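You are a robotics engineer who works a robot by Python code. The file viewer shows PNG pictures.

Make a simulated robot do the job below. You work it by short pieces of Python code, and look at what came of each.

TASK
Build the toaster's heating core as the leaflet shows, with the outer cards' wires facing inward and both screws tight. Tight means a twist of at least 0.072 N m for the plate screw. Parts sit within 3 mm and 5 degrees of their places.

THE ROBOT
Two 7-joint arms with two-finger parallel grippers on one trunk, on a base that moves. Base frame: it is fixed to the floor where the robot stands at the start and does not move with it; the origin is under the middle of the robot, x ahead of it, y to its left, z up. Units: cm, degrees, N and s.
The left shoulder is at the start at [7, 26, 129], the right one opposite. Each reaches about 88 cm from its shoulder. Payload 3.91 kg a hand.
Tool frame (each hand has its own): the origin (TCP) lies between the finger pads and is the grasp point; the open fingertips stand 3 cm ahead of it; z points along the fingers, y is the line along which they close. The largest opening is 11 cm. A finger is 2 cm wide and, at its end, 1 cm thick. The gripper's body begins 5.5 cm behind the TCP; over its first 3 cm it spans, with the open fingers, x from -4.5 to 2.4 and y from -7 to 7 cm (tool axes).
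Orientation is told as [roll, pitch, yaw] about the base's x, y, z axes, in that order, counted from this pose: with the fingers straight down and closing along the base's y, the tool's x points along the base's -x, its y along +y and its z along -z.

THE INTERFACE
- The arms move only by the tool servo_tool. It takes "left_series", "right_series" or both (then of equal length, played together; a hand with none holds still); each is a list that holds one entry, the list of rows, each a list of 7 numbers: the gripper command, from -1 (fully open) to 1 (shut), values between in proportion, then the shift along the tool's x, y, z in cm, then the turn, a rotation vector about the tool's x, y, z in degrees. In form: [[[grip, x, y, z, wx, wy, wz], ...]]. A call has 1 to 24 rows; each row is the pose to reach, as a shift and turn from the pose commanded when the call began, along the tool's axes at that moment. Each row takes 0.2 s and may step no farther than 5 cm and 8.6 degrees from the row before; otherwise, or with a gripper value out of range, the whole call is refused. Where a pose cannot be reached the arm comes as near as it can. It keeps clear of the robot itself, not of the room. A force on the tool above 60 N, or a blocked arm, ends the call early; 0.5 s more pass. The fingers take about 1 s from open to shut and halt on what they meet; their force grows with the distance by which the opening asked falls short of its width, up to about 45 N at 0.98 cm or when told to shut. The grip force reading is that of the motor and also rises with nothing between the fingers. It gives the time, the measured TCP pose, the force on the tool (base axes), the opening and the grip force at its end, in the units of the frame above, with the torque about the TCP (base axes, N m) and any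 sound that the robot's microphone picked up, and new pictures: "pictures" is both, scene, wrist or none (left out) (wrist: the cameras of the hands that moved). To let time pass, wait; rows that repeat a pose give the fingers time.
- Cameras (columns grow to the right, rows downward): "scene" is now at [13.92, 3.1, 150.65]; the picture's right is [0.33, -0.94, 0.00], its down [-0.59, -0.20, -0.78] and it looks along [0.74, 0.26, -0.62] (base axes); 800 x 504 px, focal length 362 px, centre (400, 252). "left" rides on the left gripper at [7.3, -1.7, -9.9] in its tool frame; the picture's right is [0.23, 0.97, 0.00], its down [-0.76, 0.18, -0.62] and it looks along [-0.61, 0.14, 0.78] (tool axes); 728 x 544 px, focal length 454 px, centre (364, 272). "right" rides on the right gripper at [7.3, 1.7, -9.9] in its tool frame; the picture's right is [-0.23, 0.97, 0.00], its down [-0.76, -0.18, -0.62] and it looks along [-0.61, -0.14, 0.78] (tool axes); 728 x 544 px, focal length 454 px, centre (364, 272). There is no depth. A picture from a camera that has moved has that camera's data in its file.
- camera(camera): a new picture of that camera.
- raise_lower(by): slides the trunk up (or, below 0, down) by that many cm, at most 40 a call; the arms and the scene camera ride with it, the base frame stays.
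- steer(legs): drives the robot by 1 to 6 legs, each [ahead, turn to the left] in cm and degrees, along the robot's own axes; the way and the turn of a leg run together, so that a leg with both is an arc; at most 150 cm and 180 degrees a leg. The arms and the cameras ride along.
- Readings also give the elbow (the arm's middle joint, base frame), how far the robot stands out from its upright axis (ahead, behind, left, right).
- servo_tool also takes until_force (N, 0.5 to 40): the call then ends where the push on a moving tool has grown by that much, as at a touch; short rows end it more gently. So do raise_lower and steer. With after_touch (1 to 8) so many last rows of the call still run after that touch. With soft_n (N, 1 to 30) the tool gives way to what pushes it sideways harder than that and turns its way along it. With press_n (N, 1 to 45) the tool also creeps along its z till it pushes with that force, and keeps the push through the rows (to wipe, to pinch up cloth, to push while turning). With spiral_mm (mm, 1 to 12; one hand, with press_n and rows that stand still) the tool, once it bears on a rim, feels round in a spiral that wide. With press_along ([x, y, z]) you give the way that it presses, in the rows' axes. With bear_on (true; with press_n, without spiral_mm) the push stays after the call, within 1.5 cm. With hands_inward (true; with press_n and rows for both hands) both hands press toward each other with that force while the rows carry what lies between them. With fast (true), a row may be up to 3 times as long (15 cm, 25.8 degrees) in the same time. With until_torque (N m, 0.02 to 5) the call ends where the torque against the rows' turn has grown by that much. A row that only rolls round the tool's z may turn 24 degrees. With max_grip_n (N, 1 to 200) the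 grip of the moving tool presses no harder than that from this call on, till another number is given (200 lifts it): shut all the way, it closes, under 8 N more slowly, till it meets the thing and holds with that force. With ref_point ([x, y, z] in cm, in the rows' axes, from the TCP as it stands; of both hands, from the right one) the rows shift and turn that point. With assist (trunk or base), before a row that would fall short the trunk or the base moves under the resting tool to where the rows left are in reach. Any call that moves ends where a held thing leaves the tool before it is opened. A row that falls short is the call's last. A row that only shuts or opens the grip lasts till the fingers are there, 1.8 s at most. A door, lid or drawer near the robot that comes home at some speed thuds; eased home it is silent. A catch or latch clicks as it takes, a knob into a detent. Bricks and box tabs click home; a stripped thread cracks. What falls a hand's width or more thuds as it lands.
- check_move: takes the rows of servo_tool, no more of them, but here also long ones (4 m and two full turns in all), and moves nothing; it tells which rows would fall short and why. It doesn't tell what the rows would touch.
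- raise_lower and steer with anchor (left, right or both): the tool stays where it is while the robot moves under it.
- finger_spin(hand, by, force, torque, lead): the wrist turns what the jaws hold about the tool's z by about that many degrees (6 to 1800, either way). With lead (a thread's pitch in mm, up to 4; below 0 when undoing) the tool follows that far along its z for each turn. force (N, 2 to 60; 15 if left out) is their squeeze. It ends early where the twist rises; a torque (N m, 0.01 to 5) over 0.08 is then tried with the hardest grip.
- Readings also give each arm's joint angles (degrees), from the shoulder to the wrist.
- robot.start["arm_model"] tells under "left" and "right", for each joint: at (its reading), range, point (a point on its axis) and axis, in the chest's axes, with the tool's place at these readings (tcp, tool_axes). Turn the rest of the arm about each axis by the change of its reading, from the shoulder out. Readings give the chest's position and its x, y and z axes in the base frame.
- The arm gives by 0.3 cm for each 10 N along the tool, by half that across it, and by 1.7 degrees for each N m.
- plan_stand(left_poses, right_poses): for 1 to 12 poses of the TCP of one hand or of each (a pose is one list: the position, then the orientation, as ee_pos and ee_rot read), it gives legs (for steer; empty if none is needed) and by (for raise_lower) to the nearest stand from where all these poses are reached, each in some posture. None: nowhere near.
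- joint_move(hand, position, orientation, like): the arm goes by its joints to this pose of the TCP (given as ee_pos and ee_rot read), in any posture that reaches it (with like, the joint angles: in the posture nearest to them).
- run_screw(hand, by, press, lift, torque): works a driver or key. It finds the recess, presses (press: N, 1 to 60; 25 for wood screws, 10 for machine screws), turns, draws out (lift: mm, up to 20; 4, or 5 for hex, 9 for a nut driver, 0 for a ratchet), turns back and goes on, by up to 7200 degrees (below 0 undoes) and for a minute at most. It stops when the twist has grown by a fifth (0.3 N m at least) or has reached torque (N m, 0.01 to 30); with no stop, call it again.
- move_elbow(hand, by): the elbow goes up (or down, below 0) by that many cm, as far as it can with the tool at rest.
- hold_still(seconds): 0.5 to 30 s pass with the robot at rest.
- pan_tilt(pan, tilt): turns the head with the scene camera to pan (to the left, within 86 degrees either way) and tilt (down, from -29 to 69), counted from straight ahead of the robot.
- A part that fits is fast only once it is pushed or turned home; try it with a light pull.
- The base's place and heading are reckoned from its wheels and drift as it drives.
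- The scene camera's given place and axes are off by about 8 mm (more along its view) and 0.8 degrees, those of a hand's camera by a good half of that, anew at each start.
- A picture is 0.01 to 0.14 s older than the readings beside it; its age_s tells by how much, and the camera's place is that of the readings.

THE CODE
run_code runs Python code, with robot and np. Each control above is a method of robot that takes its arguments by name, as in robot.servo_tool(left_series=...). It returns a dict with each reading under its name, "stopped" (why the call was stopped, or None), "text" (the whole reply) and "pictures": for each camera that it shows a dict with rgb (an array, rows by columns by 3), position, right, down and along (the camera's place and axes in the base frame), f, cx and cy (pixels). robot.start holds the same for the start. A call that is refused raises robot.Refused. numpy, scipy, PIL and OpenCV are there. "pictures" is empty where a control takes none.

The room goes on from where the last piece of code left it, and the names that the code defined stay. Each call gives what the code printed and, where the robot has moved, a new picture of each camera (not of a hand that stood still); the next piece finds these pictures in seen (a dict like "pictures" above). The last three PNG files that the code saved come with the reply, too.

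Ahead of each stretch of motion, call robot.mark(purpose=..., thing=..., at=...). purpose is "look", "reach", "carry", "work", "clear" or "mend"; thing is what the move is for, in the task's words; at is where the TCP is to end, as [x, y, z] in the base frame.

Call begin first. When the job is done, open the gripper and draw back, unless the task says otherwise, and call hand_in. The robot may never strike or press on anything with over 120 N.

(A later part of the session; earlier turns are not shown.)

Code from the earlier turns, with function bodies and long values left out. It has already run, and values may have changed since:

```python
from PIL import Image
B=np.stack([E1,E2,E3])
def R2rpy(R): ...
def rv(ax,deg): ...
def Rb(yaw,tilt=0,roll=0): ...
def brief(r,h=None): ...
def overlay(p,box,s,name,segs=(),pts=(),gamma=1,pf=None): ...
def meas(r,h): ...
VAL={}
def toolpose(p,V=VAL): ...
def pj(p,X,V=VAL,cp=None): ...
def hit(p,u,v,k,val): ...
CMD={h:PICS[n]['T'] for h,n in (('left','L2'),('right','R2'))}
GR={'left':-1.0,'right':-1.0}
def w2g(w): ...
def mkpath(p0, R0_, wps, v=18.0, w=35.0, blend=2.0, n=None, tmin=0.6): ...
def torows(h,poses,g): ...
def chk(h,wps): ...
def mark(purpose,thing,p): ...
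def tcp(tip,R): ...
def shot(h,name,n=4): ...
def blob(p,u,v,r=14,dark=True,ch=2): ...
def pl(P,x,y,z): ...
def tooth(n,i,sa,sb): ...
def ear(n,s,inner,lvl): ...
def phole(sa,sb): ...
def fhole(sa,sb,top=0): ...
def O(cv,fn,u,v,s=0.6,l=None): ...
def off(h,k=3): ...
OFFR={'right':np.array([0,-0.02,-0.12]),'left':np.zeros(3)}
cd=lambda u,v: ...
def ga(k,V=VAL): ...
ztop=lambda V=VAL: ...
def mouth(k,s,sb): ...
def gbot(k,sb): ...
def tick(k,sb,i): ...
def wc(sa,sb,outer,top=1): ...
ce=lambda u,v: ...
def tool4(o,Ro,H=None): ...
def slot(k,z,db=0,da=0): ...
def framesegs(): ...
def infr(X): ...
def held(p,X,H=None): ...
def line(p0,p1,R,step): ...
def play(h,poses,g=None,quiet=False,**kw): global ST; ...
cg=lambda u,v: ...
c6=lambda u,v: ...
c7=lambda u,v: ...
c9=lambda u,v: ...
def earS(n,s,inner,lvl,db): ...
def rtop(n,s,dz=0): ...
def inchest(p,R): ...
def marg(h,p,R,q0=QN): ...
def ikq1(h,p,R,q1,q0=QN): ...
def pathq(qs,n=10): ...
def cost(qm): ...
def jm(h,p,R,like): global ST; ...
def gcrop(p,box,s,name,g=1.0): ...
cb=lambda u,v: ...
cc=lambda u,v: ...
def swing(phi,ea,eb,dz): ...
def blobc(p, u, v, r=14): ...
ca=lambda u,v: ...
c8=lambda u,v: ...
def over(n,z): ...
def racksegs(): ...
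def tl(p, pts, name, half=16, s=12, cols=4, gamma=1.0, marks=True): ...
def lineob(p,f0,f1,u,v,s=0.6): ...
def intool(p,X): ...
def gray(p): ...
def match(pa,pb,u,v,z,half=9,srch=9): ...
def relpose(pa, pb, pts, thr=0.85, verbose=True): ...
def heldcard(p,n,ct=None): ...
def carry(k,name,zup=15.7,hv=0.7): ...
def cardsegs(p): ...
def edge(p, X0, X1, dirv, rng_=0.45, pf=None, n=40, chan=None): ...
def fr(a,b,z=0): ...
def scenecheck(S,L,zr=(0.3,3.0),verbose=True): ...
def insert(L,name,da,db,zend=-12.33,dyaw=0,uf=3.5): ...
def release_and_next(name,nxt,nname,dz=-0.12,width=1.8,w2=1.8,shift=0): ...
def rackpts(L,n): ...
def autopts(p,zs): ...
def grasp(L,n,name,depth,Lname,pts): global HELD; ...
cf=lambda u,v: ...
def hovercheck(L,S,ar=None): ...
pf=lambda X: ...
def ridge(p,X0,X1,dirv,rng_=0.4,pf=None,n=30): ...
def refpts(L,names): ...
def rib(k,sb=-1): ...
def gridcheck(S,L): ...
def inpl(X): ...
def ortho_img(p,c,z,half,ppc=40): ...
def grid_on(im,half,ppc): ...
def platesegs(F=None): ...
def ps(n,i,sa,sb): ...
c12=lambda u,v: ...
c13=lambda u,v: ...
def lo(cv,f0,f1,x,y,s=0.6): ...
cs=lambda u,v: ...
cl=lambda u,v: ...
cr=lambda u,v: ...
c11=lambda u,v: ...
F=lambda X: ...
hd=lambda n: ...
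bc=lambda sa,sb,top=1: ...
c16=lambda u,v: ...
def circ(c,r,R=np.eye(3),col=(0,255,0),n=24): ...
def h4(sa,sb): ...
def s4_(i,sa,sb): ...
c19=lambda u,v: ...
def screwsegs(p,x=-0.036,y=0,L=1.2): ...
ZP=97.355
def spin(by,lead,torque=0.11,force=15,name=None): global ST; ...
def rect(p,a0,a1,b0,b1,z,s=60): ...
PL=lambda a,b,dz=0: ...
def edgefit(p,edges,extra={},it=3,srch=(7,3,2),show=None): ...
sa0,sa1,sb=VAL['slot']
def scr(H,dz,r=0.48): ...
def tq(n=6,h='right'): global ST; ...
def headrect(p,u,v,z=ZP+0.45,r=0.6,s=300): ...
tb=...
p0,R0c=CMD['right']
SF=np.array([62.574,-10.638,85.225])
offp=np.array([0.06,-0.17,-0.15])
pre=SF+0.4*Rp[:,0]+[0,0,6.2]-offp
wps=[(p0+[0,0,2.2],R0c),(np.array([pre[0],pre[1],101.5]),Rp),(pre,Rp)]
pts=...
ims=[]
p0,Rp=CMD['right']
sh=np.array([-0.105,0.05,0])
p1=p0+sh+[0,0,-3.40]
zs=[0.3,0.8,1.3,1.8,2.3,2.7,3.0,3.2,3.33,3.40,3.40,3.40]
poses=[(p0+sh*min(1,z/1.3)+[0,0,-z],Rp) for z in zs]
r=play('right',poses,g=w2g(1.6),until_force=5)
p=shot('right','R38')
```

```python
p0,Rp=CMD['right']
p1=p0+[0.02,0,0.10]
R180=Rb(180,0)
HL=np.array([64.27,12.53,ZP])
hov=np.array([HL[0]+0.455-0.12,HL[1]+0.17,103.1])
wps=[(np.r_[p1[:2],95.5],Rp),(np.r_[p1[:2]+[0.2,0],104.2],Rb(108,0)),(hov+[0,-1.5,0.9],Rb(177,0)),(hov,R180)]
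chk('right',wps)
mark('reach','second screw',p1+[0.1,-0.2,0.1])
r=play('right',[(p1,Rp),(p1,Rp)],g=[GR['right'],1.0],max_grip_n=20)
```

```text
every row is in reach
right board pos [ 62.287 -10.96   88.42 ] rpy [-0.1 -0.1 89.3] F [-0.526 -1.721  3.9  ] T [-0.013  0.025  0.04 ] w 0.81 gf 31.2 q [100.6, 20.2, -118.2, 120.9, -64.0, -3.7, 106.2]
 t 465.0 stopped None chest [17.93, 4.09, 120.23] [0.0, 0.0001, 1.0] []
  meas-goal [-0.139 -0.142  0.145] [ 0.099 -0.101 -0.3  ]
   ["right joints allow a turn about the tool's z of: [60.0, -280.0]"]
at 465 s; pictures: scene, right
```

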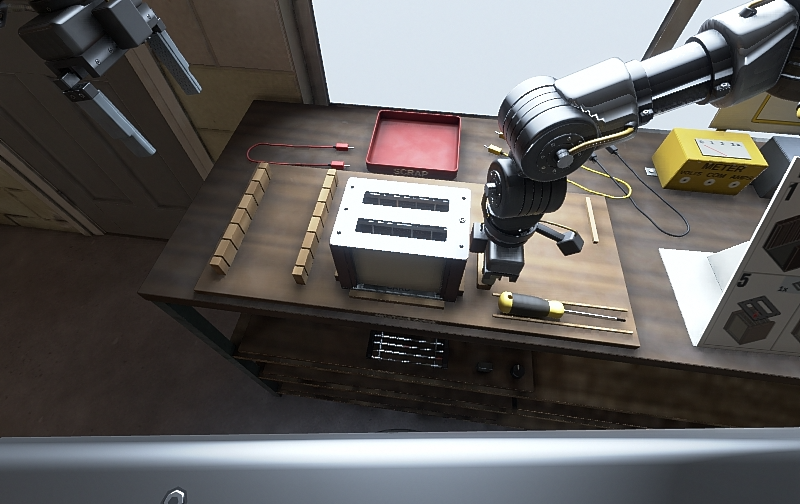

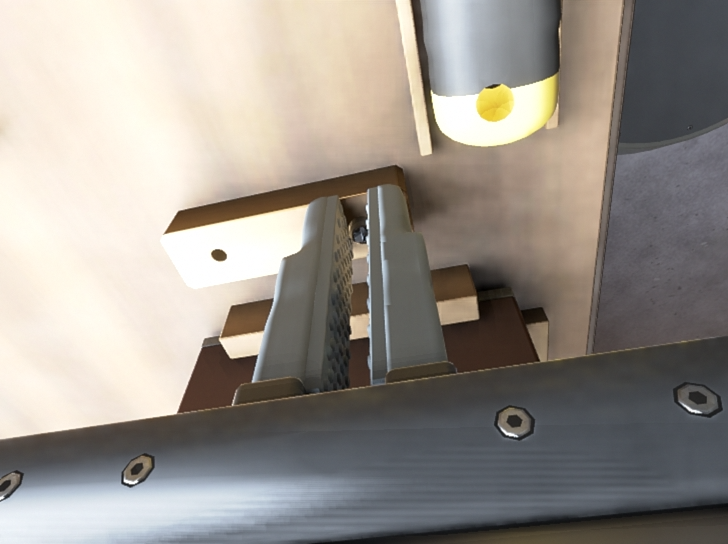

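```python
p1,Rp=CMD['right']
mark('carry','second screw',hov+[0.12,-0.17,0])
first=[(p1+[0,-0.02,z],Rp) for z in (0.2,0.6,1.2,2.0)]
wps=[(np.r_[p1[:2]+[0,-0.05],95.5],Rp),(np.r_[p1[:2]+[0.2,0],104.2],Rb(106,0)),(hov+[0,-1.5,0.9],Rb(177,0)),(hov,R180)]
rest=mkpath(first[-1][0],Rp,wps,v=15,w=36,blend=2.0)
rest=rest[1:]
print(len(first)+len(rest))
r=play('right',first+rest)
p=shot('right','R39')
t,R=toolpose(p)
c=pj(p,t+R@np.array([-0.45,0,4.0]))
box=(int(c[0]-60),int(c[1]-60),int(c[0]+60),int(c[1]+60));print(box)
overlay(p,box,8,'b.png',screwsegs(p,x=-0.5)+circ(HL,0.3,np.eye(3),(0,255,0)),pf=lambda X:pj(p,X),gamma=0.8)
```

```text
21
right board pos [ 64.925  12.546 103.   ] rpy [  0.5   0.  179.6] F [ 0.712  0.619 -0.5  ] T [-0.02   0.037 -0.03 ] w 0.81 gf 31.4 q [119.5, -13.2, -114.4, 84.6, -61.3, 31.6, 17.9]
 t 469.7 stopped None chest [18.05, 4.1, 119.9] [-0.0002, 0.0003, 1.0] []
  meas-goal [ 0.32  -0.154 -0.1  ] [-0.5    0.002 -0.4  ]
   ["right joints allow a turn about the tool's z of: [160.0, -100.0]"]
R39 cam-cmd [ 0.184 -0.082 -0.069] [-0.343  0.165 -0.405] tcp-cmd [ 0.32  -0.154 -0.1  ]
(303, 154, 423, 274)
at 470 s; pictures: scene, right, b.png
```

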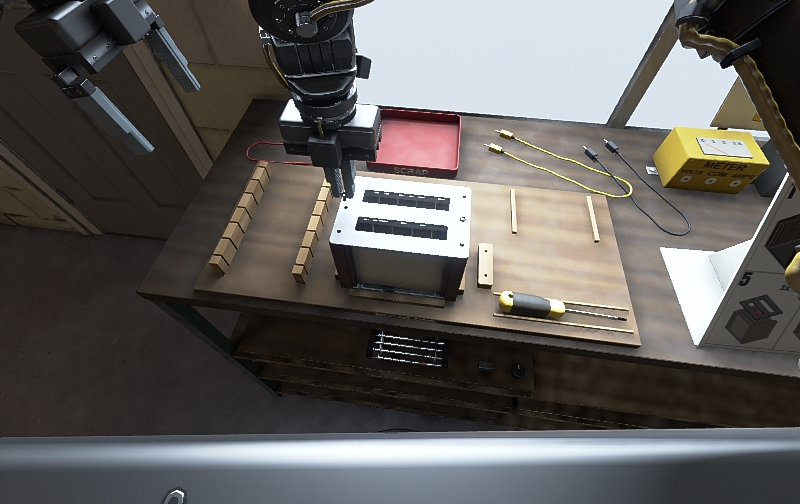

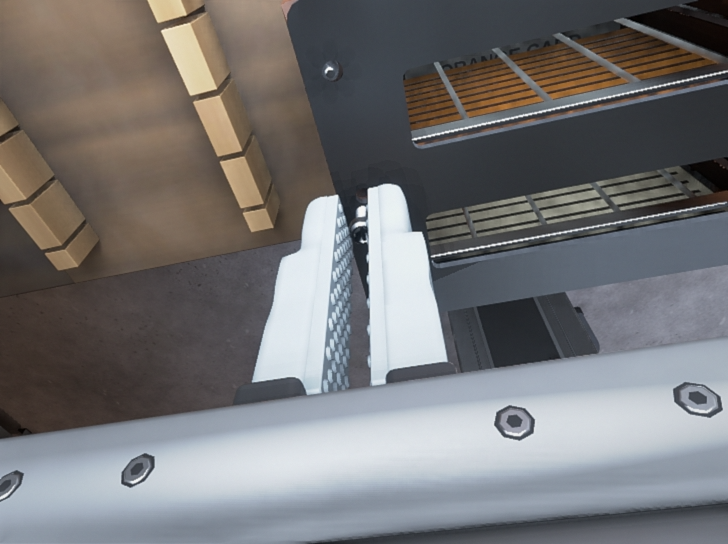

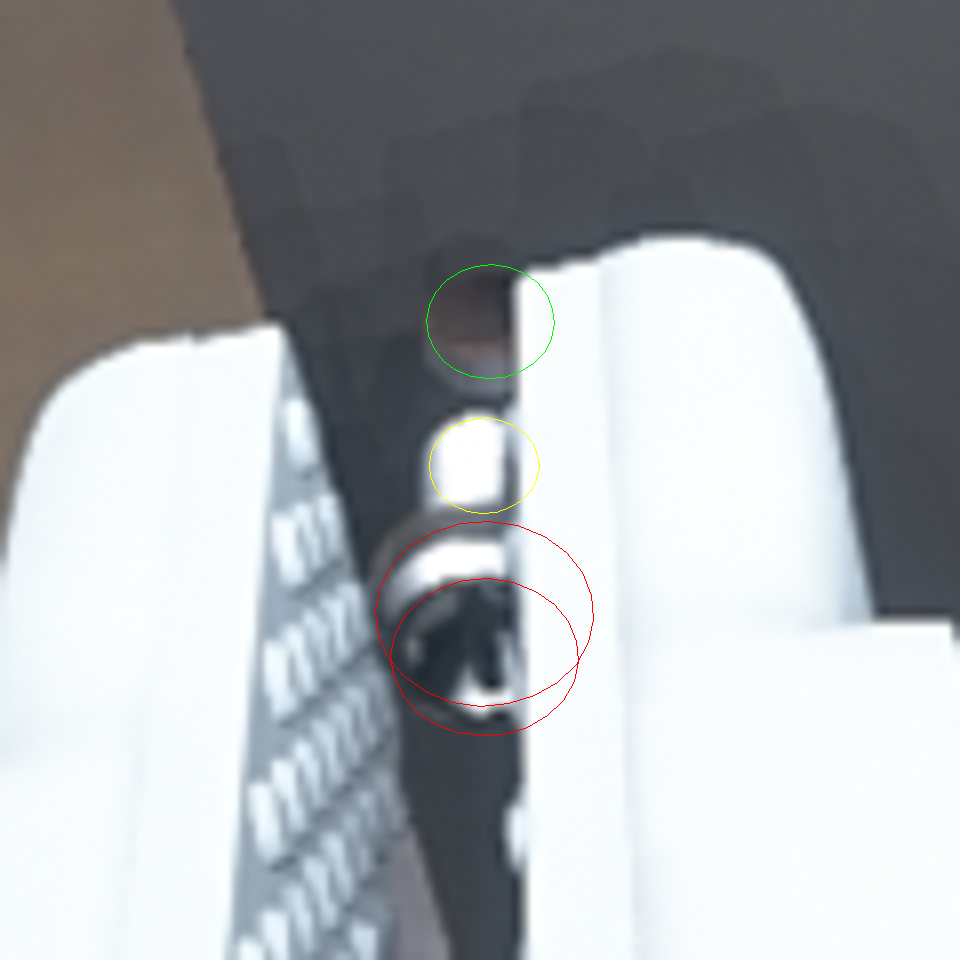

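```python
L=shot('left','L49',n=8);relpose(L46,L49,tb,verbose=False)
c=pj(L,HL+[0,0,1.0]);box=(int(c[0]-25),int(c[1]-22),int(c[0]+25),int(c[1]+28));print(box)
gcrop(L,box,20,'a.png',0.8)
p=R39
print('hole via right cam',[ (z,intool(p,hit(p,363.7,196.0,2,z)).round(3)) for z in (ZP,ZP+0.15)])
ed39=[lambda D:(PL(sa1,-3.0),PL(sa1,6.0)),
    lambda D:(PL(sa1-0.4,sb),PL(sa0+0.4,sb)),
    lambda D:(PL(sa0,-5),PL(sa0,6.0)),
    lambda D:(PL(5.5,D['Bb']),PL(0.8,D['Bb'])),
    lambda D:(PL(-sa0,-4.5),PL(-sa0,6)),
    lambda D:(PL(-sa1,-4.5),PL(-sa1,6)),
    lambda D:(PL(-D['A'],-6),PL(-D['A'],4))]
VAL['eR39']=np.array([0,0.2,0,0,0,0.])
sg=edgefit(p,ed39,dict(A=6.62,Bb=9.7));print(toolpose(p)[0],intool(p,h4(0,1)(VAL)),intool(p,hit(p,363.7,196.0,2,ZP)))
overlay(p,(228,0,728,350),3,'c.png',[tuple(s_) for s_ in sg]+circ(h4(0,1)(VAL),0.3,np.eye(3),(0,255,0))+circ(h4(1,1)(VAL),0.3,np.eye(3),(0,255,0)),pf=lambda X:pj(p,X),gamma=0.7)
```

```text
L49 cam-cmd [ 0.08  -0.082  0.148] [ 0.168  0.323 -0.062] tcp-cmd [-0.021  0.017  0.17 ]
(296, 246, 346, 296)
hole via right cam [(97.355, array([-0.644, -0.023,  5.661])), (97.50500000000001, array([-0.564, -0.005,  5.511]))]
e [ 0.284  0.124  0.295 -0.088  1.09   0.21   6.971  9.767] sd [0.026 0.018 0.118 0.202 0.577 0.134 0.029 0.03 ]
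0 [-0.6  3.1  0.3  3.1 -1.  -1.2 -1.3  2.8]
1 [-0.  -0.1  0.1]
2 [0.1 0.3 0.2 0.2 0.2 0.2 0.2 0.2]
3 [-0.2 -0.1  0.  -0.1 -0.   0.1  0.1  0.1]
4 [-2.3 -2.2 -2.1 -2.1 -2.1 -2.2 -2.1 -2.2]
5 [0.3 0.4 0.4 0.2 0.3 0.4 0.3 0.4]
6 [ 0.  -0.   0.  -0.1 -0.   0.4 -0.1 -0.1]
[ 65.141  12.706 103.31 ] [-0.755 -0.002  5.972] [-0.809 -0.059  5.973]
at 470 s; pictures: a.png, c.png
```

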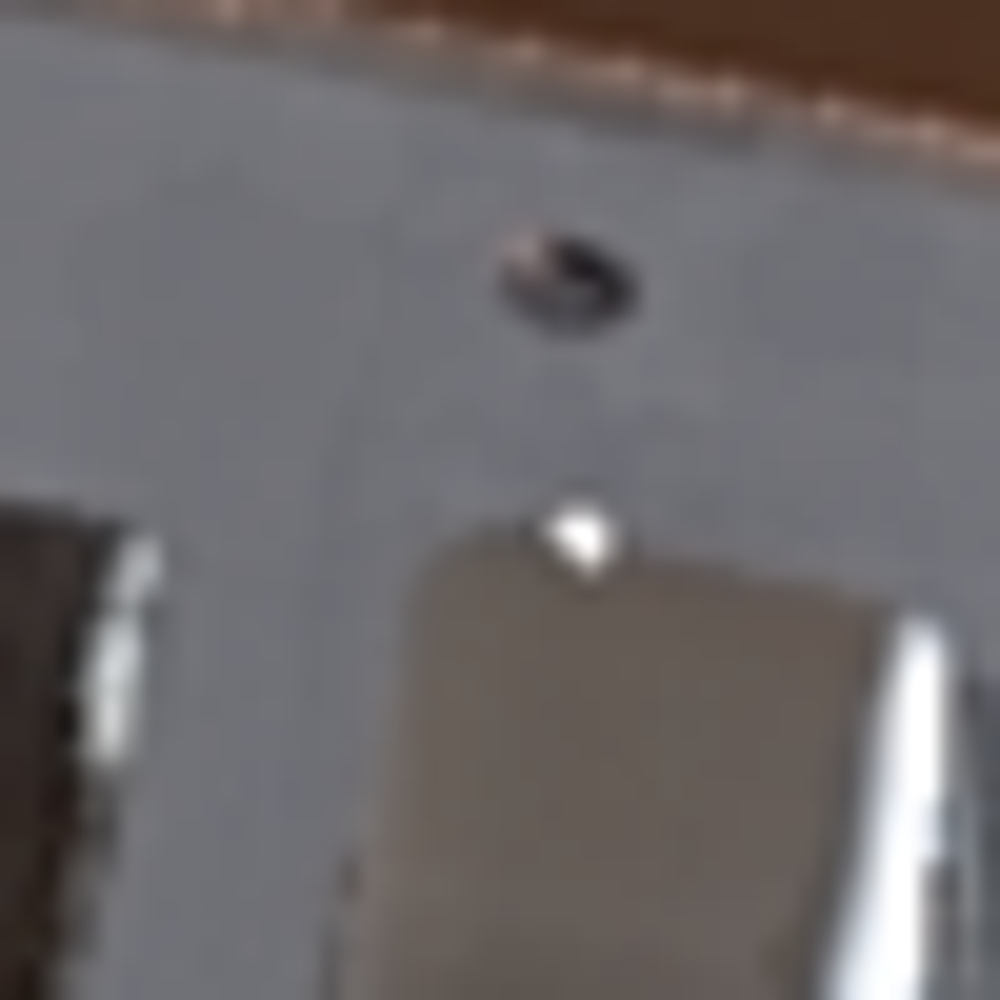

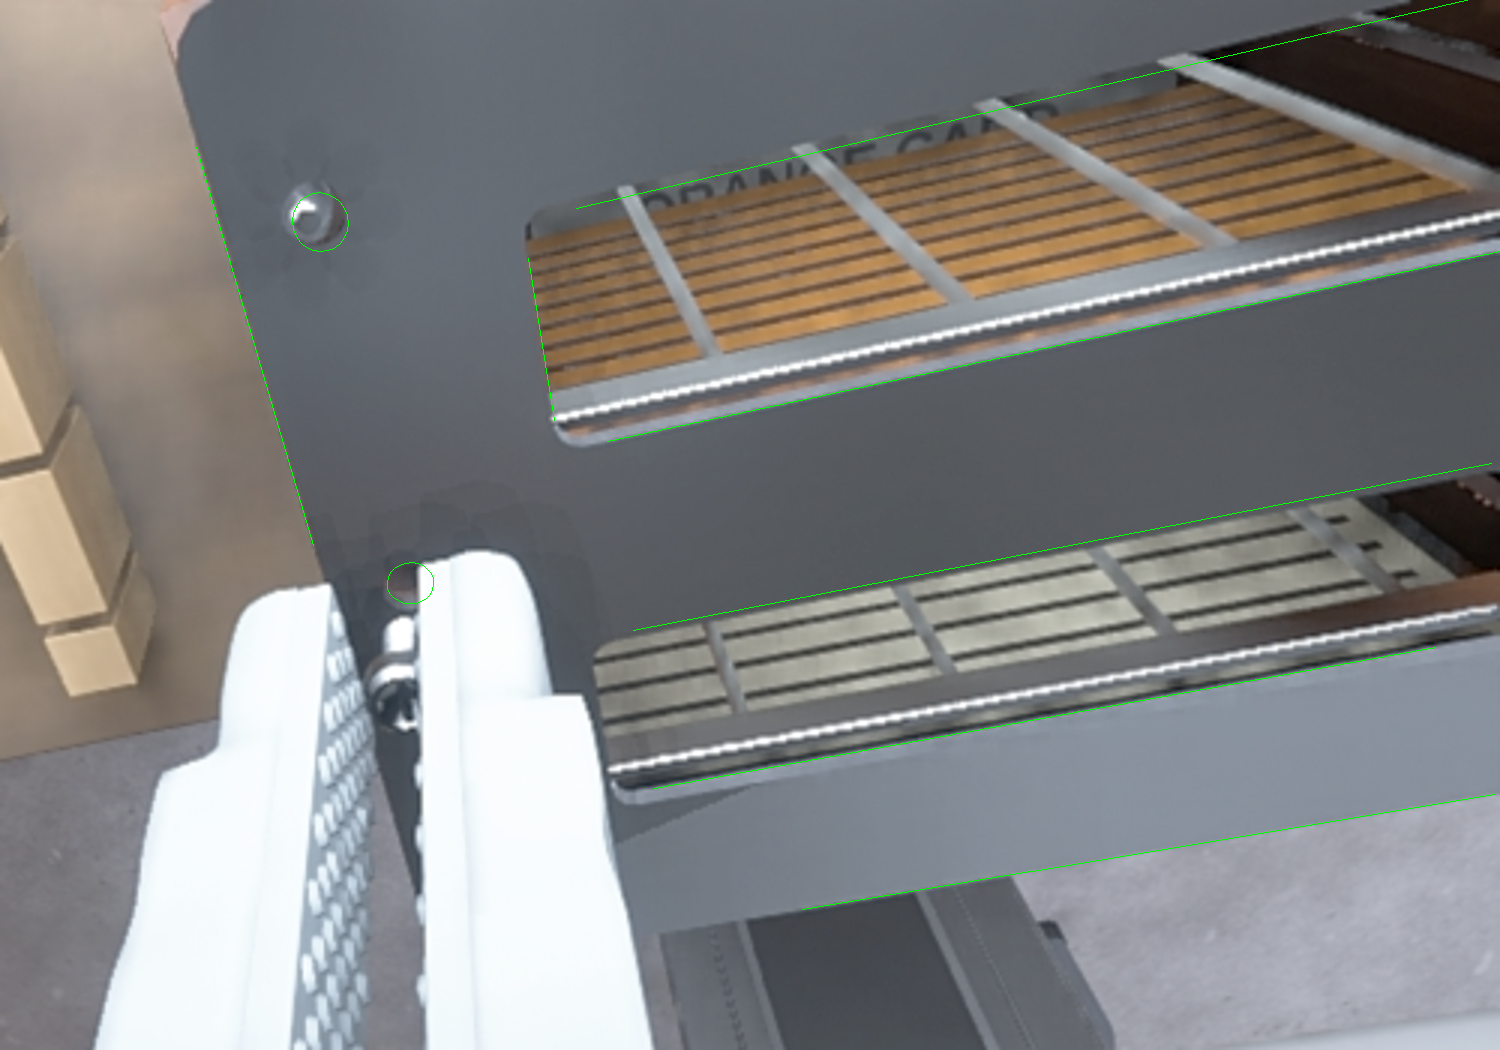

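```python
VAL['eR39']=np.zeros(6)
Hh=hit(L49,324.35,260.15,2,ZP+0.1);print('hole',Hh)
print('tip',hit(L49,325.0,272.75,1,Hh[1]+0.22))
print('finger edge L',hit(L49,296+412/20,246+620/20,1,Hh[1]+1.0),'R',hit(L49,296+935/20,246+625/20,1,Hh[1]+0.45))
t,R=toolpose(R39);print(t,R2rpy(R))
Image.fromarray(L49['rgb']).save('a.png')
```

```text
hole [64.371 12.578 97.455]
tip [64.56  12.798 98.953]
finger edge L [ 63.903  13.578 100.153] R [66.022 13.028 99.259]
[ 64.857  12.582 103.015] [  0.422  -0.082 179.597]
at 470 s; pictures: a.png
```

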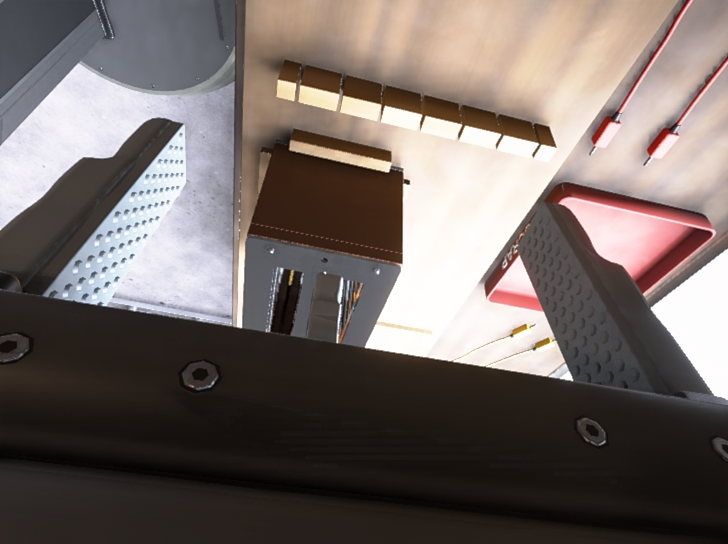

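```python
p0,R0c=CMD['right']
sh=np.array([-0.17,0.03,0])
mark('carry','second screw',p0+sh+[0.25,-0.12,-2.2])
zs=[0.2,0.5,0.8,1.05,1.25,1.4,1.5,1.6,1.7,1.8,1.9,2.0,2.1,2.2,2.3]
poses=[(p0+sh*min(1,z/0.5)+[0,0,-z],R0c) for z in zs]
r=play('right',poses,until_force=3.0)
print(CMD['right'][0], p0-CMD['right'][0])
T=tq(1)
p=shot('right','R40')
relpose(R39,R40,[(330,71,ZP+0.1),(405,73,ZP),(418,146,ZP),(427,216,ZP),(434,265,ZP),(286,15,ZP-0.2),(249,231,85.3),(195,101,85.3),(222,158,85.3),(58,269,85.3),(98,240,84)],thr=0.8)
print(toolpose(R40)[0]-toolpose(R39)[0])
gcrop(p,(303,154,423,274),8,'b.png',0.8)
```

```text
right board pos [ 64.659  12.701 101.05 ] rpy [  0.3  -0.1 179.6] F [ 0.09  -1.073  1.5  ] T [-0.003 -0.01   0.03 ] w 0.81 gf 31.0 q [117.3, -13.5, -115.0, 85.1, -60.7, 29.2, 18.6]
 t 472.9 stopped stopped in row 13 (right hand): the force on the tool changed by as much as was asked; the commanded pose now lies on the row's line, as far along as the tool got chest [18.07, 4.07, 119.9] [0.0001, 0.0001, 1.0] []
  meas-goal [ 0.224 -0.029  0.25 ] [-0.3    0.101 -0.4  ]
   ["right joints allow a turn about the tool's z of: [160.0, -110.0]"]
[ 64.435  12.73  101.08 ] [ 0.17 -0.03  2.02]
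Tz [-0.01] mean T [-0.03  0.02 -0.01] F [ 0.04 -0.52  0.19]
R40 cam-cmd [ 0.375 -0.117 -0.111] [-0.318  0.146 -0.453] tcp-cmd [ 0.224 -0.029 -0.03 ]
10 matches [np.float64(0.98), np.float64(0.84), np.float64(0.87), np.float64(0.91), np.float64(0.99), np.float64(1.0), np.float64(0.99), np.float64(0.99), np.float64(1.0), np.float64(0.98)] res [-0.2 -0.4 -1.1  0.8  0.3  0.2  1.3  0.1  0.1  0.  -0.1 -0.6  0.1 -0.1  0.1 -0.2  0.3 -0.4 -0.4  0.2] 
 e [ 0.024 -0.067 -0.046 -0.116 -0.048 -0.016] +- [0.011 0.01  0.045]
[-0.098  0.008 -2.052]
at 473 s; pictures: scene, right, b.png
```

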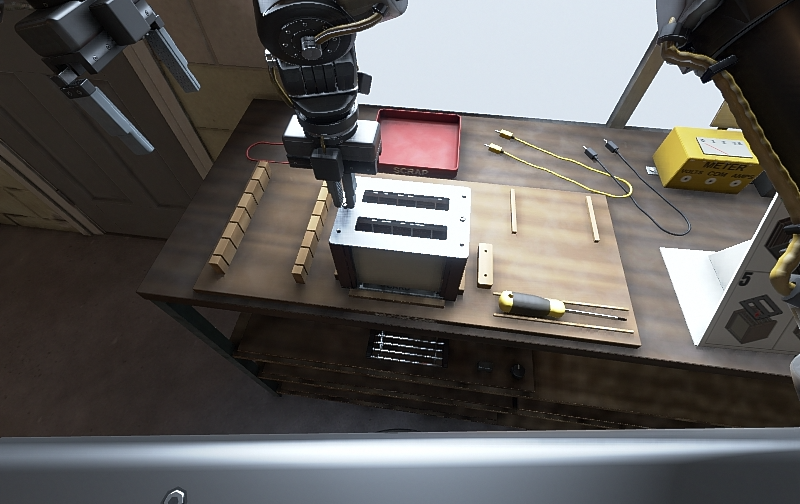

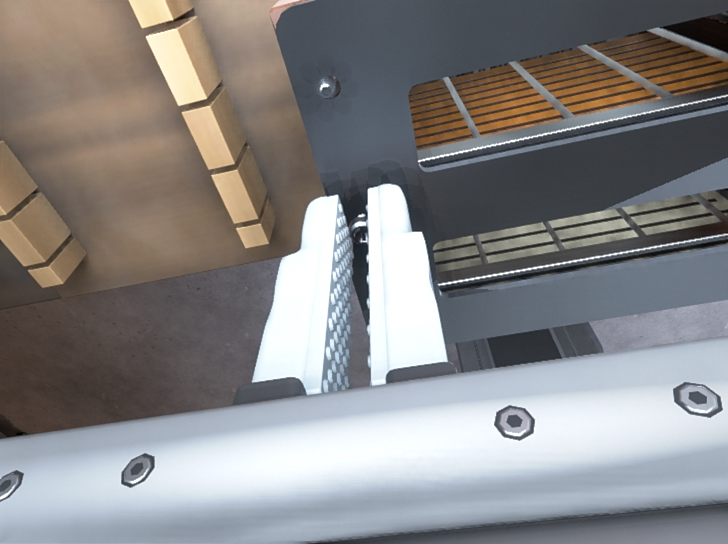

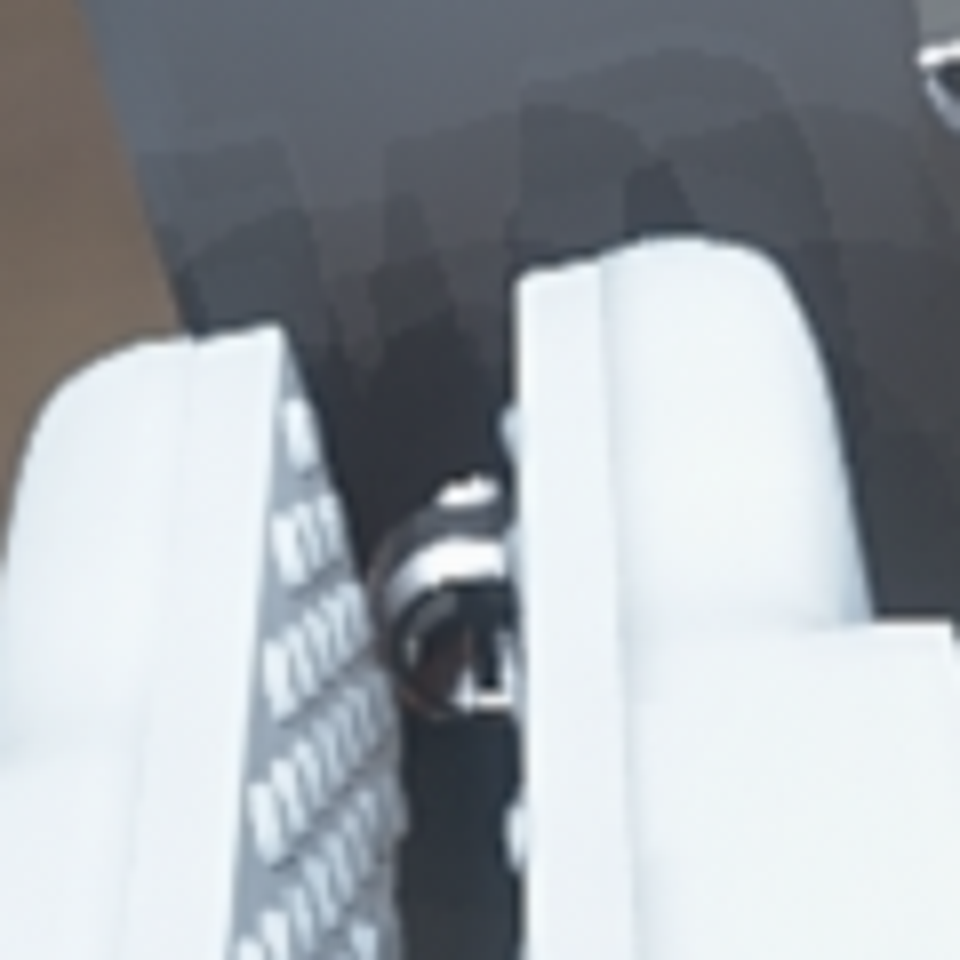

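```python
def rolls(total,mx=23.5):
    # eased cumulative angles
    n=int(np.ceil((abs(total)+mx)/mx));w=np.ones(n);w[0]=w[-1]=0.5
    return list(np.cumsum(w)/w.sum()*total)
def extra(r): return [l for l in r['text'].split('\n') if not l.startswith(('left_','right_','time_s','trunk','robot x','stands','chest','head '))]
p0,R0c=CMD['right'];ex=-0.43
AX=p0+ex*R0c[:,0]
mark('work','second screw',AX+[0.25,-0.1,-0.05])
rows=[[1.0,0,0,0.05,0,0,0]]+[[1.0,0,0,0.05,0,0,float(a)] for a in rolls(148,15)]
try:
    r=robot.servo_tool(right_series=[rows],ref_point=[ex,0,0])
except robot.Refused as e:
    print('refused',e)
    rows=[[1.0,0,0,0.05,0,0,0]]+[[1.0,0,0,0.05,0,0,float(a)] for a in rolls(148,8.4)]
    r=robot.servo_tool(right_series=[rows],ref_point=[ex,0,0])
ST=r;brief(r,'right');print(extra(r))
R1=Rb(32,0);AX=AX+[0,0,-0.05];CMD['right']=(AX-ex*R1[:,0],R1)
p=shot('right','R41');gcrop(p,(303,154,423,274),8,'b.png',0.8)
```

```text
right board pos [ 63.929  12.265 100.93 ] rpy [-0.4  0.1 31.5] F [ 1.729 -0.842  1.1  ] T [-0.002 -0.041 -0.03 ] w 0.81 gf 31.2 q [110.8, -11.3, -104.5, 84.7, -73.4, 22.0, 163.1]
 t 476.3 stopped None chest [17.97, 4.02, 120.11] [0.0002, 0.0004, 1.0] []
["right joints allow a turn about the tool's z of: [10.0, -180.0]"]
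R41 cam-cmd [ 0.251 -0.078 -0.161] [-0.28  -0.085 -0.482] tcp-cmd [ 0.289 -0.237 -0.1  ]
at 476 s; pictures: scene, right, b.png
```

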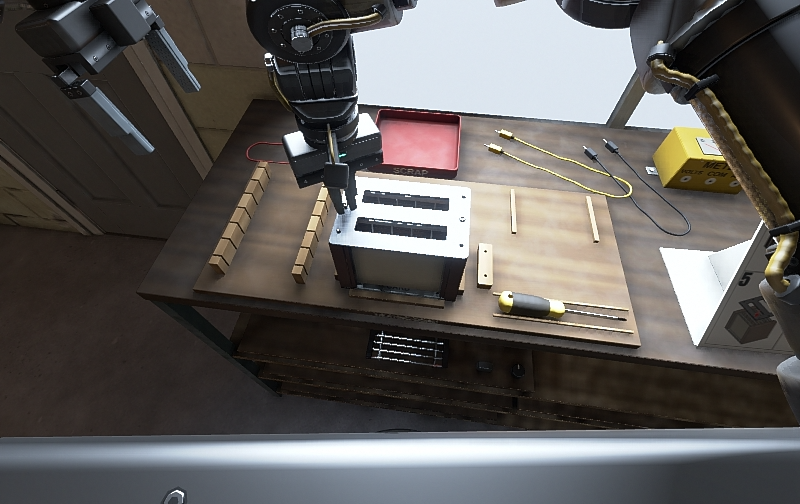

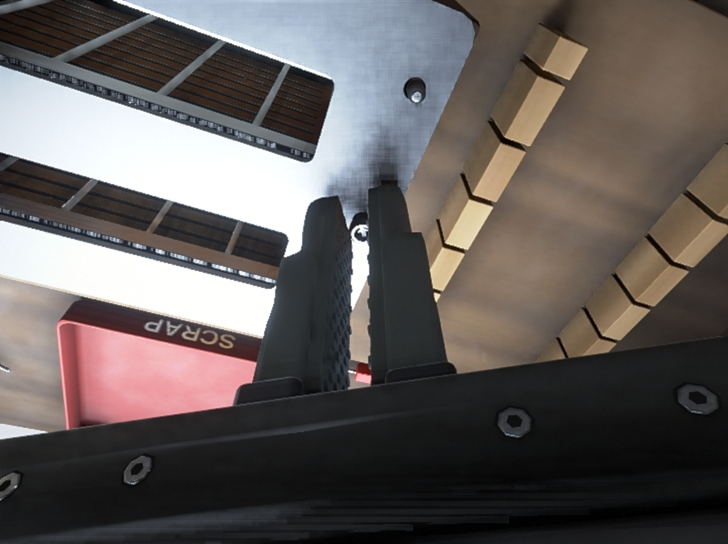

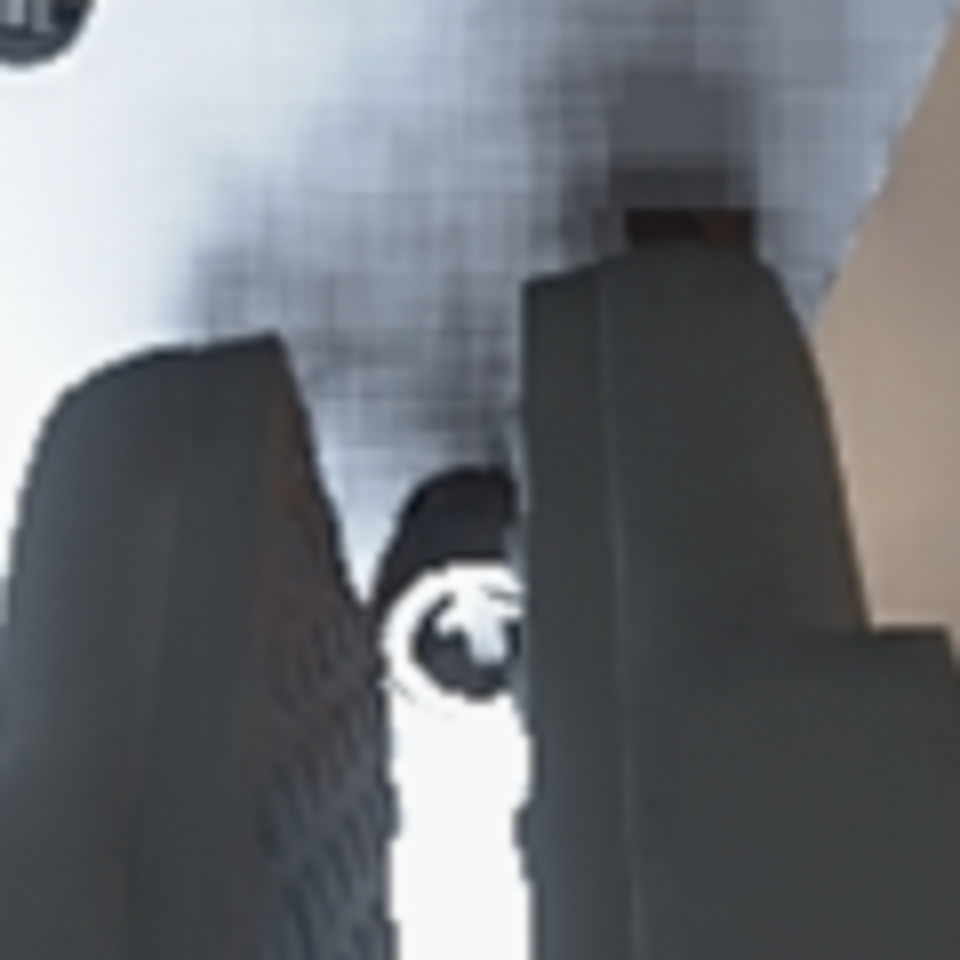

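```python
go_=w2g(1.55)
AX=AX+np.array([0.015,-0.005,0])
def back_rows(total,shift=(0,0,0)):
    s=[float(x) for x in shift]
    rows=[[go_,0,0,0,0,0,0]]
    if np.linalg.norm(s)>0:
        rows+=[[go_]+s+[0,0,-8.0]]+[[go_]+s+[0,0,-8.0-float(a)] for a in rolls(total-8)]
    else: rows+=[[go_,0,0,0,0,0,-float(a)] for a in rolls(total)]
    return rows
p0,R1=CMD['right']
tot=218
rows=back_rows(tot,R1.T@(AX-p0))
c=robot.check_move(right_series=[rows]);print(c['text'])
if 'every row is in reach' in c['text']:
    mark('work','second screw',AX+[0.25,-0.1,-0.05])
    r=robot.servo_tool(right_series=[rows]);ST=r;GR['right']=go_;brief(r,'right');print(extra(r))
    CMD['right']=(AX.copy(),Rb(32+tot,0))
    p=shot('right','R42');gcrop(p,(300,160,420,280),8,'b.png',0.8)
```

```text
every row is in reach
right board pos [ 64.302  12.663 100.99 ] rpy [   0.1   -0.2 -110.3] F [0.375 0.199 0.4  ] T [ 0.032  0.001 -0.01 ] w 1.62 gf 0.1 q [122.5, -15.4, -122.3, 88.1, -49.2, 32.4, -45.3]
 t 479.6 stopped None chest [17.94, 3.99, 119.91] [0.0, 0.0004, 1.0] []
["right joints allow a turn about the tool's z of: [230.0, -60.0]"]
R42 cam-cmd [ 0.348 -0.029 -0.142] [-0.154 -0.125 -0.283] tcp-cmd [ 0.282 -0.062 -0.04 ]
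at 480 s; pictures: scene, right, b.png
```

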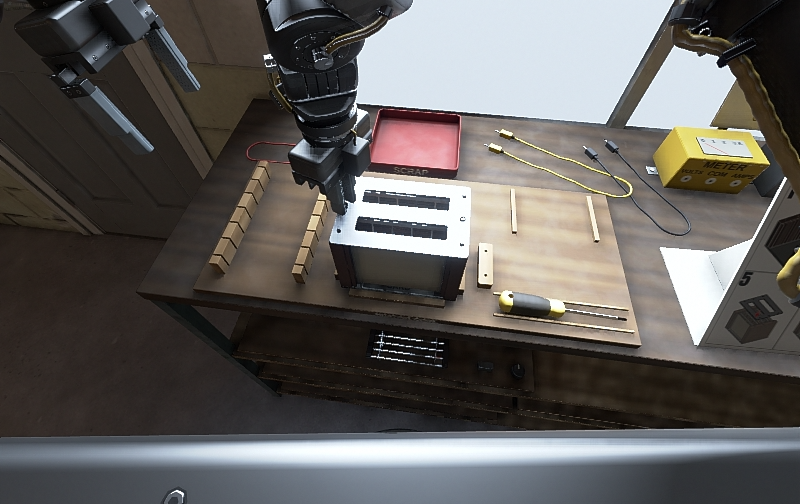

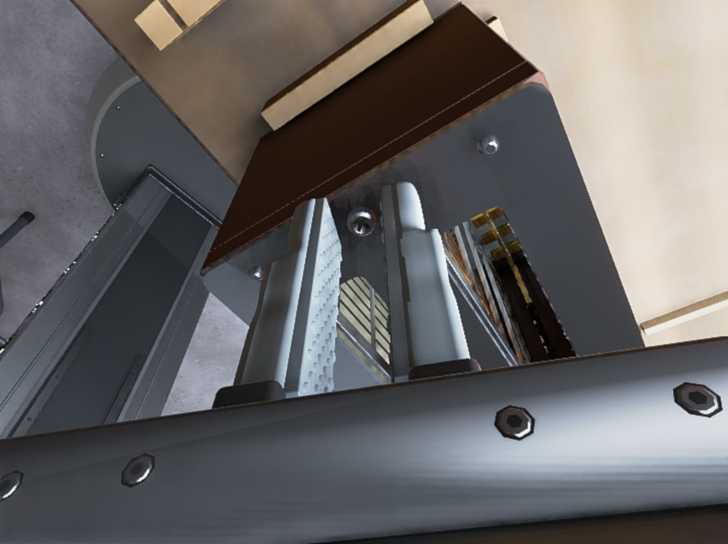

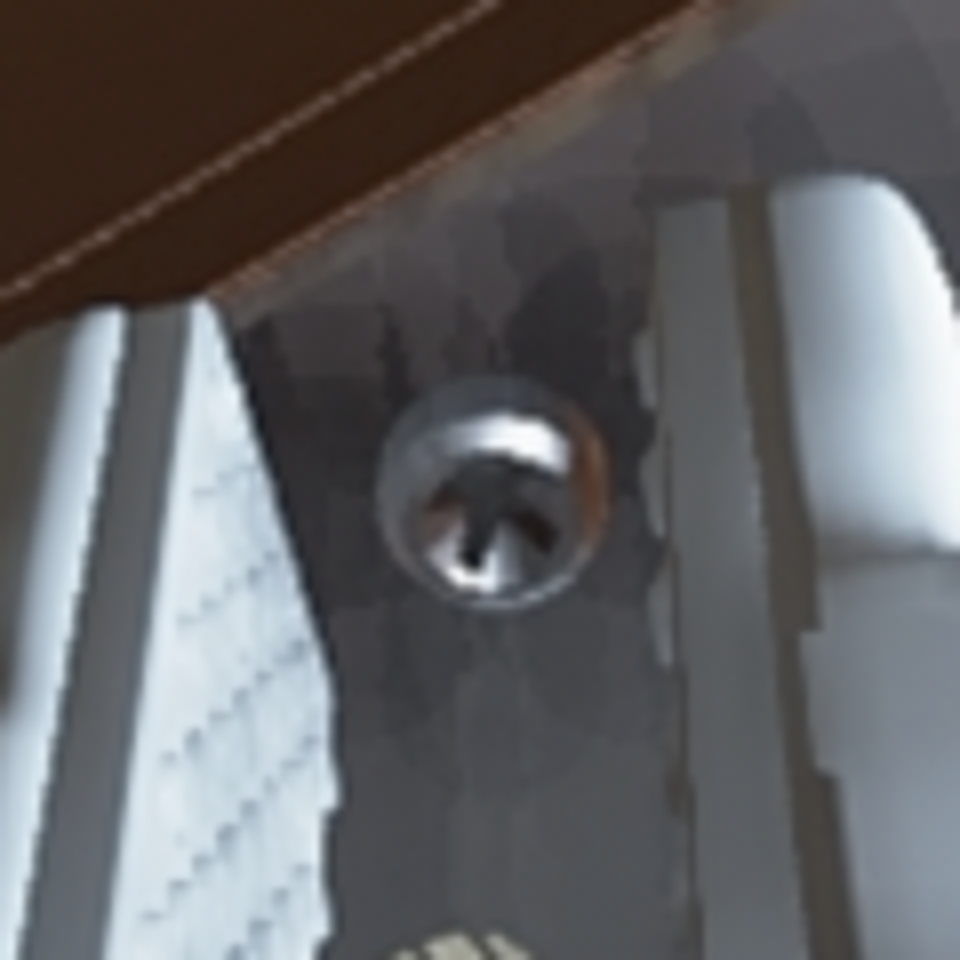

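```python
TURN=148
def fwd(total,dz,shift=np.zeros(3),mx=23.5,**kw):
    global ST,AX,TURN
    p0,R1=CMD['right'];s=[float(x) for x in R1.T@shift];rows=[]
    if np.linalg.norm(s)>0: rows.append([go_]+s+[0,0,0])
    rows.append([1.0]+s+[0,0,0]);s2=[s[0],s[1],s[2]+dz]
    rows+=[[1.0]+s2+[0,0,4.0]]+[[1.0]+s2+[0,0,4.0+float(a)] for a in rolls(total-4,mx)]
    r=robot.servo_tool(right_series=[rows],**kw);ST=r;GR['right']=1.0
    AX=p0+shift+[0,0,-dz];CMD['right']=(AX.copy(),R1@rv([0,0,1],total));TURN+=total
    print('turn',TURN,'F',(B@np.array(r['right_contact_force'])).round(1),'Tz',r['right_ft_torque'][2],'w',r['right_width'],'pos',meas(r,'right')[0].round(2),r['stopped'],extra(r)[1:]);return r
def back(total):
    global ST
    p0,R1=CMD['right'];r=robot.servo_tool(right_series=[back_rows(total)]);ST=r;GR['right']=go_
    CMD['right']=(p0,R1@rv([0,0,1],-total));print('  back F',(B@np.array(r['right_contact_force'])).round(1),r['right_width'],r['stopped'],extra(r)[1:]);return r
mark('work','second screw',AX+[0.3,-0.1,-0.2])
for i in range(3):
    r=fwd(218,0.046,np.array([0.06,-0.04,0]) if i==0 else np.zeros(3))
    if r['stopped'] or np.linalg.norm(r['right_contact_force'])>6: break
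    if i==2: shot('right','R43')
    r=back(218)
    if r['stopped']: break
p=shot('right','R44');gcrop(p,(300,160,420,280),8,'b.png',0.8)
```

```text
turn 366 F [-0.2  2.   0.7] Tz 0.01 w 0.77 pos [ 64.32  12.58 100.8 ] None []
  back F [-0.9 -0.9  0.1] 1.58 None []
turn 584 F [-0.8  2.4 -1.1] Tz 0.01 w 0.77 pos [ 64.36  12.6  100.79] None []
  back F [ 0.4 -0.3 -0.6] 1.6 None []
turn 802 F [0.2 1.5 2.5] Tz 0.01 w 0.71 pos [ 64.43  12.63 101.  ] None []
R43 cam-cmd [ 0.294 -0.027  0.009] [-0.218  0.002 -0.484] tcp-cmd [ 0.346 -0.06   0.108]
  back F [-0.4 -0.4 -0.1] 1.52 None []
R44 cam-cmd [ 0.239 -0.152 -0.14 ] [-0.196 -0.138  0.087] tcp-cmd [ 0.118 -0.021 -0.112]
at 500 s; pictures: scene, b.png
```

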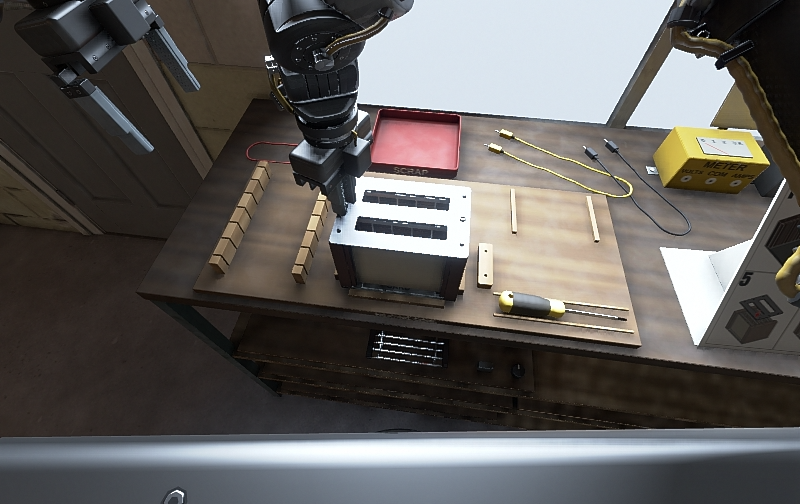

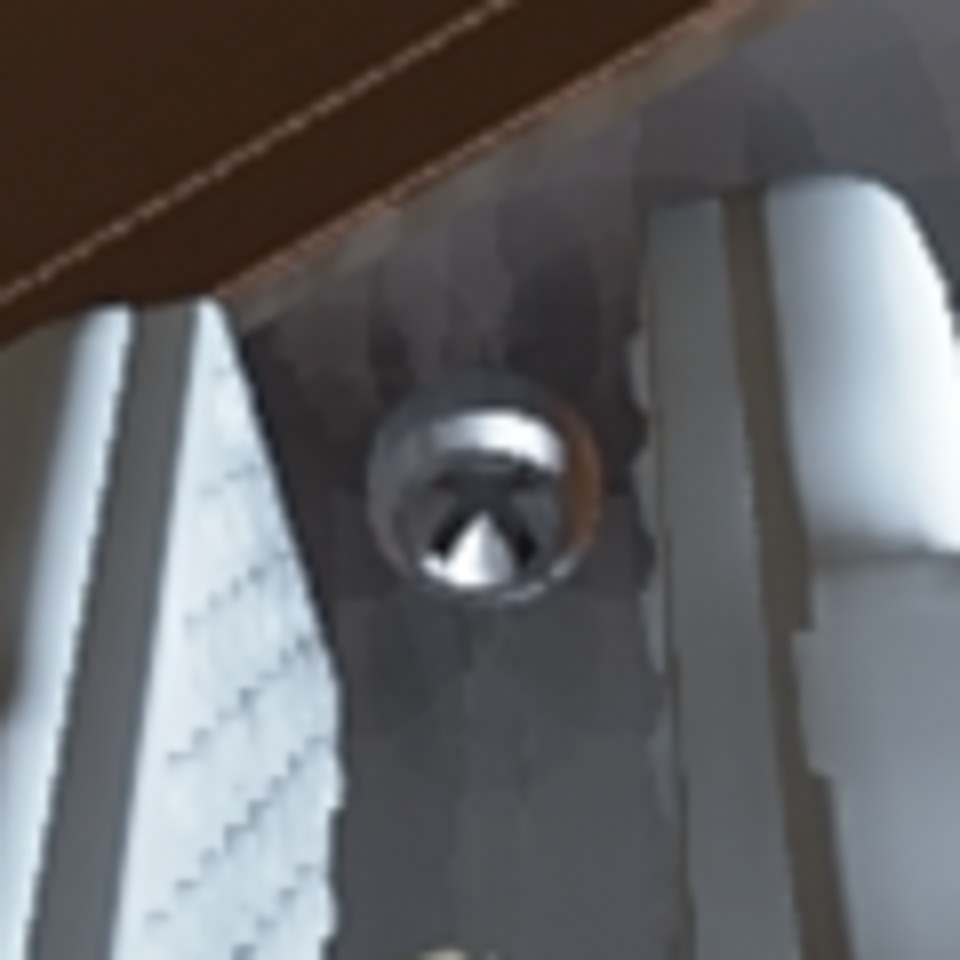

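```python
ptsL=[(487,145,ZP+0.1),(541,74,ZP-0.3),(462,3,84.2),(497,208,ZP),(440,234,ZP),(257,273,ZP+0.1),(203,274,ZP-0.3),(354,278,ZP),(275,130,85.1),(262,113,83.8),(433,22,85.1),(160,50,85.3),(646,329,84.3)]
relpose(R42,R44,ptsL,thr=0.85)
print('tool moved',toolpose(R44)[0]-toolpose(R42)[0])
X,q,dx,sc=match(R42,R44,362,214,ZP+0.6,half=11,srch=5);print('head shift px',dx,sc,'-> dz',dx[1]/14.6)
ims=[]
for p in (R41,R43):
    gcrop(p,(325,185,395,255),10,'b.png',0.7);ims.append(np.array(Image.open('b.png')))
Image.fromarray(np.hstack(ims)).save('b.png')
L=shot('left','L50',n=8);gcrop(L,(296,236,356,286),16,'a.png',0.8)
```

```text
13 matches [np.float64(0.99), np.float64(1.0), np.float64(1.0), np.float64(0.88), np.float64(0.99), np.float64(0.94), np.float64(0.97), np.float64(0.99), np.float64(1.0), np.float64(1.0), np.float64(1.0), np.float64(1.0), np.float64(0.99)] res [-0.2 -0.5 -0.3 -0.6 -1.   0.2  1.4  1.3  0.5  1.9  0.2 -0.1 -0.1  0.3 -0.6  0.   0.3  0.1  0.2 -0.1  0.1 -0.   0.2 -0.4 -0.8 -0.1] 
 e [ 0.075  0.021 -0.008  0.006  0.011 -0.022] +- [0.009 0.01  0.014]
tool moved [-0.001 -0.06  -0.181]
head shift px [-0.019 -1.976] 0.9746508002281189 -> dz -0.1353482089630545
L50 cam-cmd [-0.025 -0.015  0.06 ] [0.144 0.365 0.042] tcp-cmd [0.02  0.015 0.15 ]
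at 500 s; pictures: b.png, a.png
```

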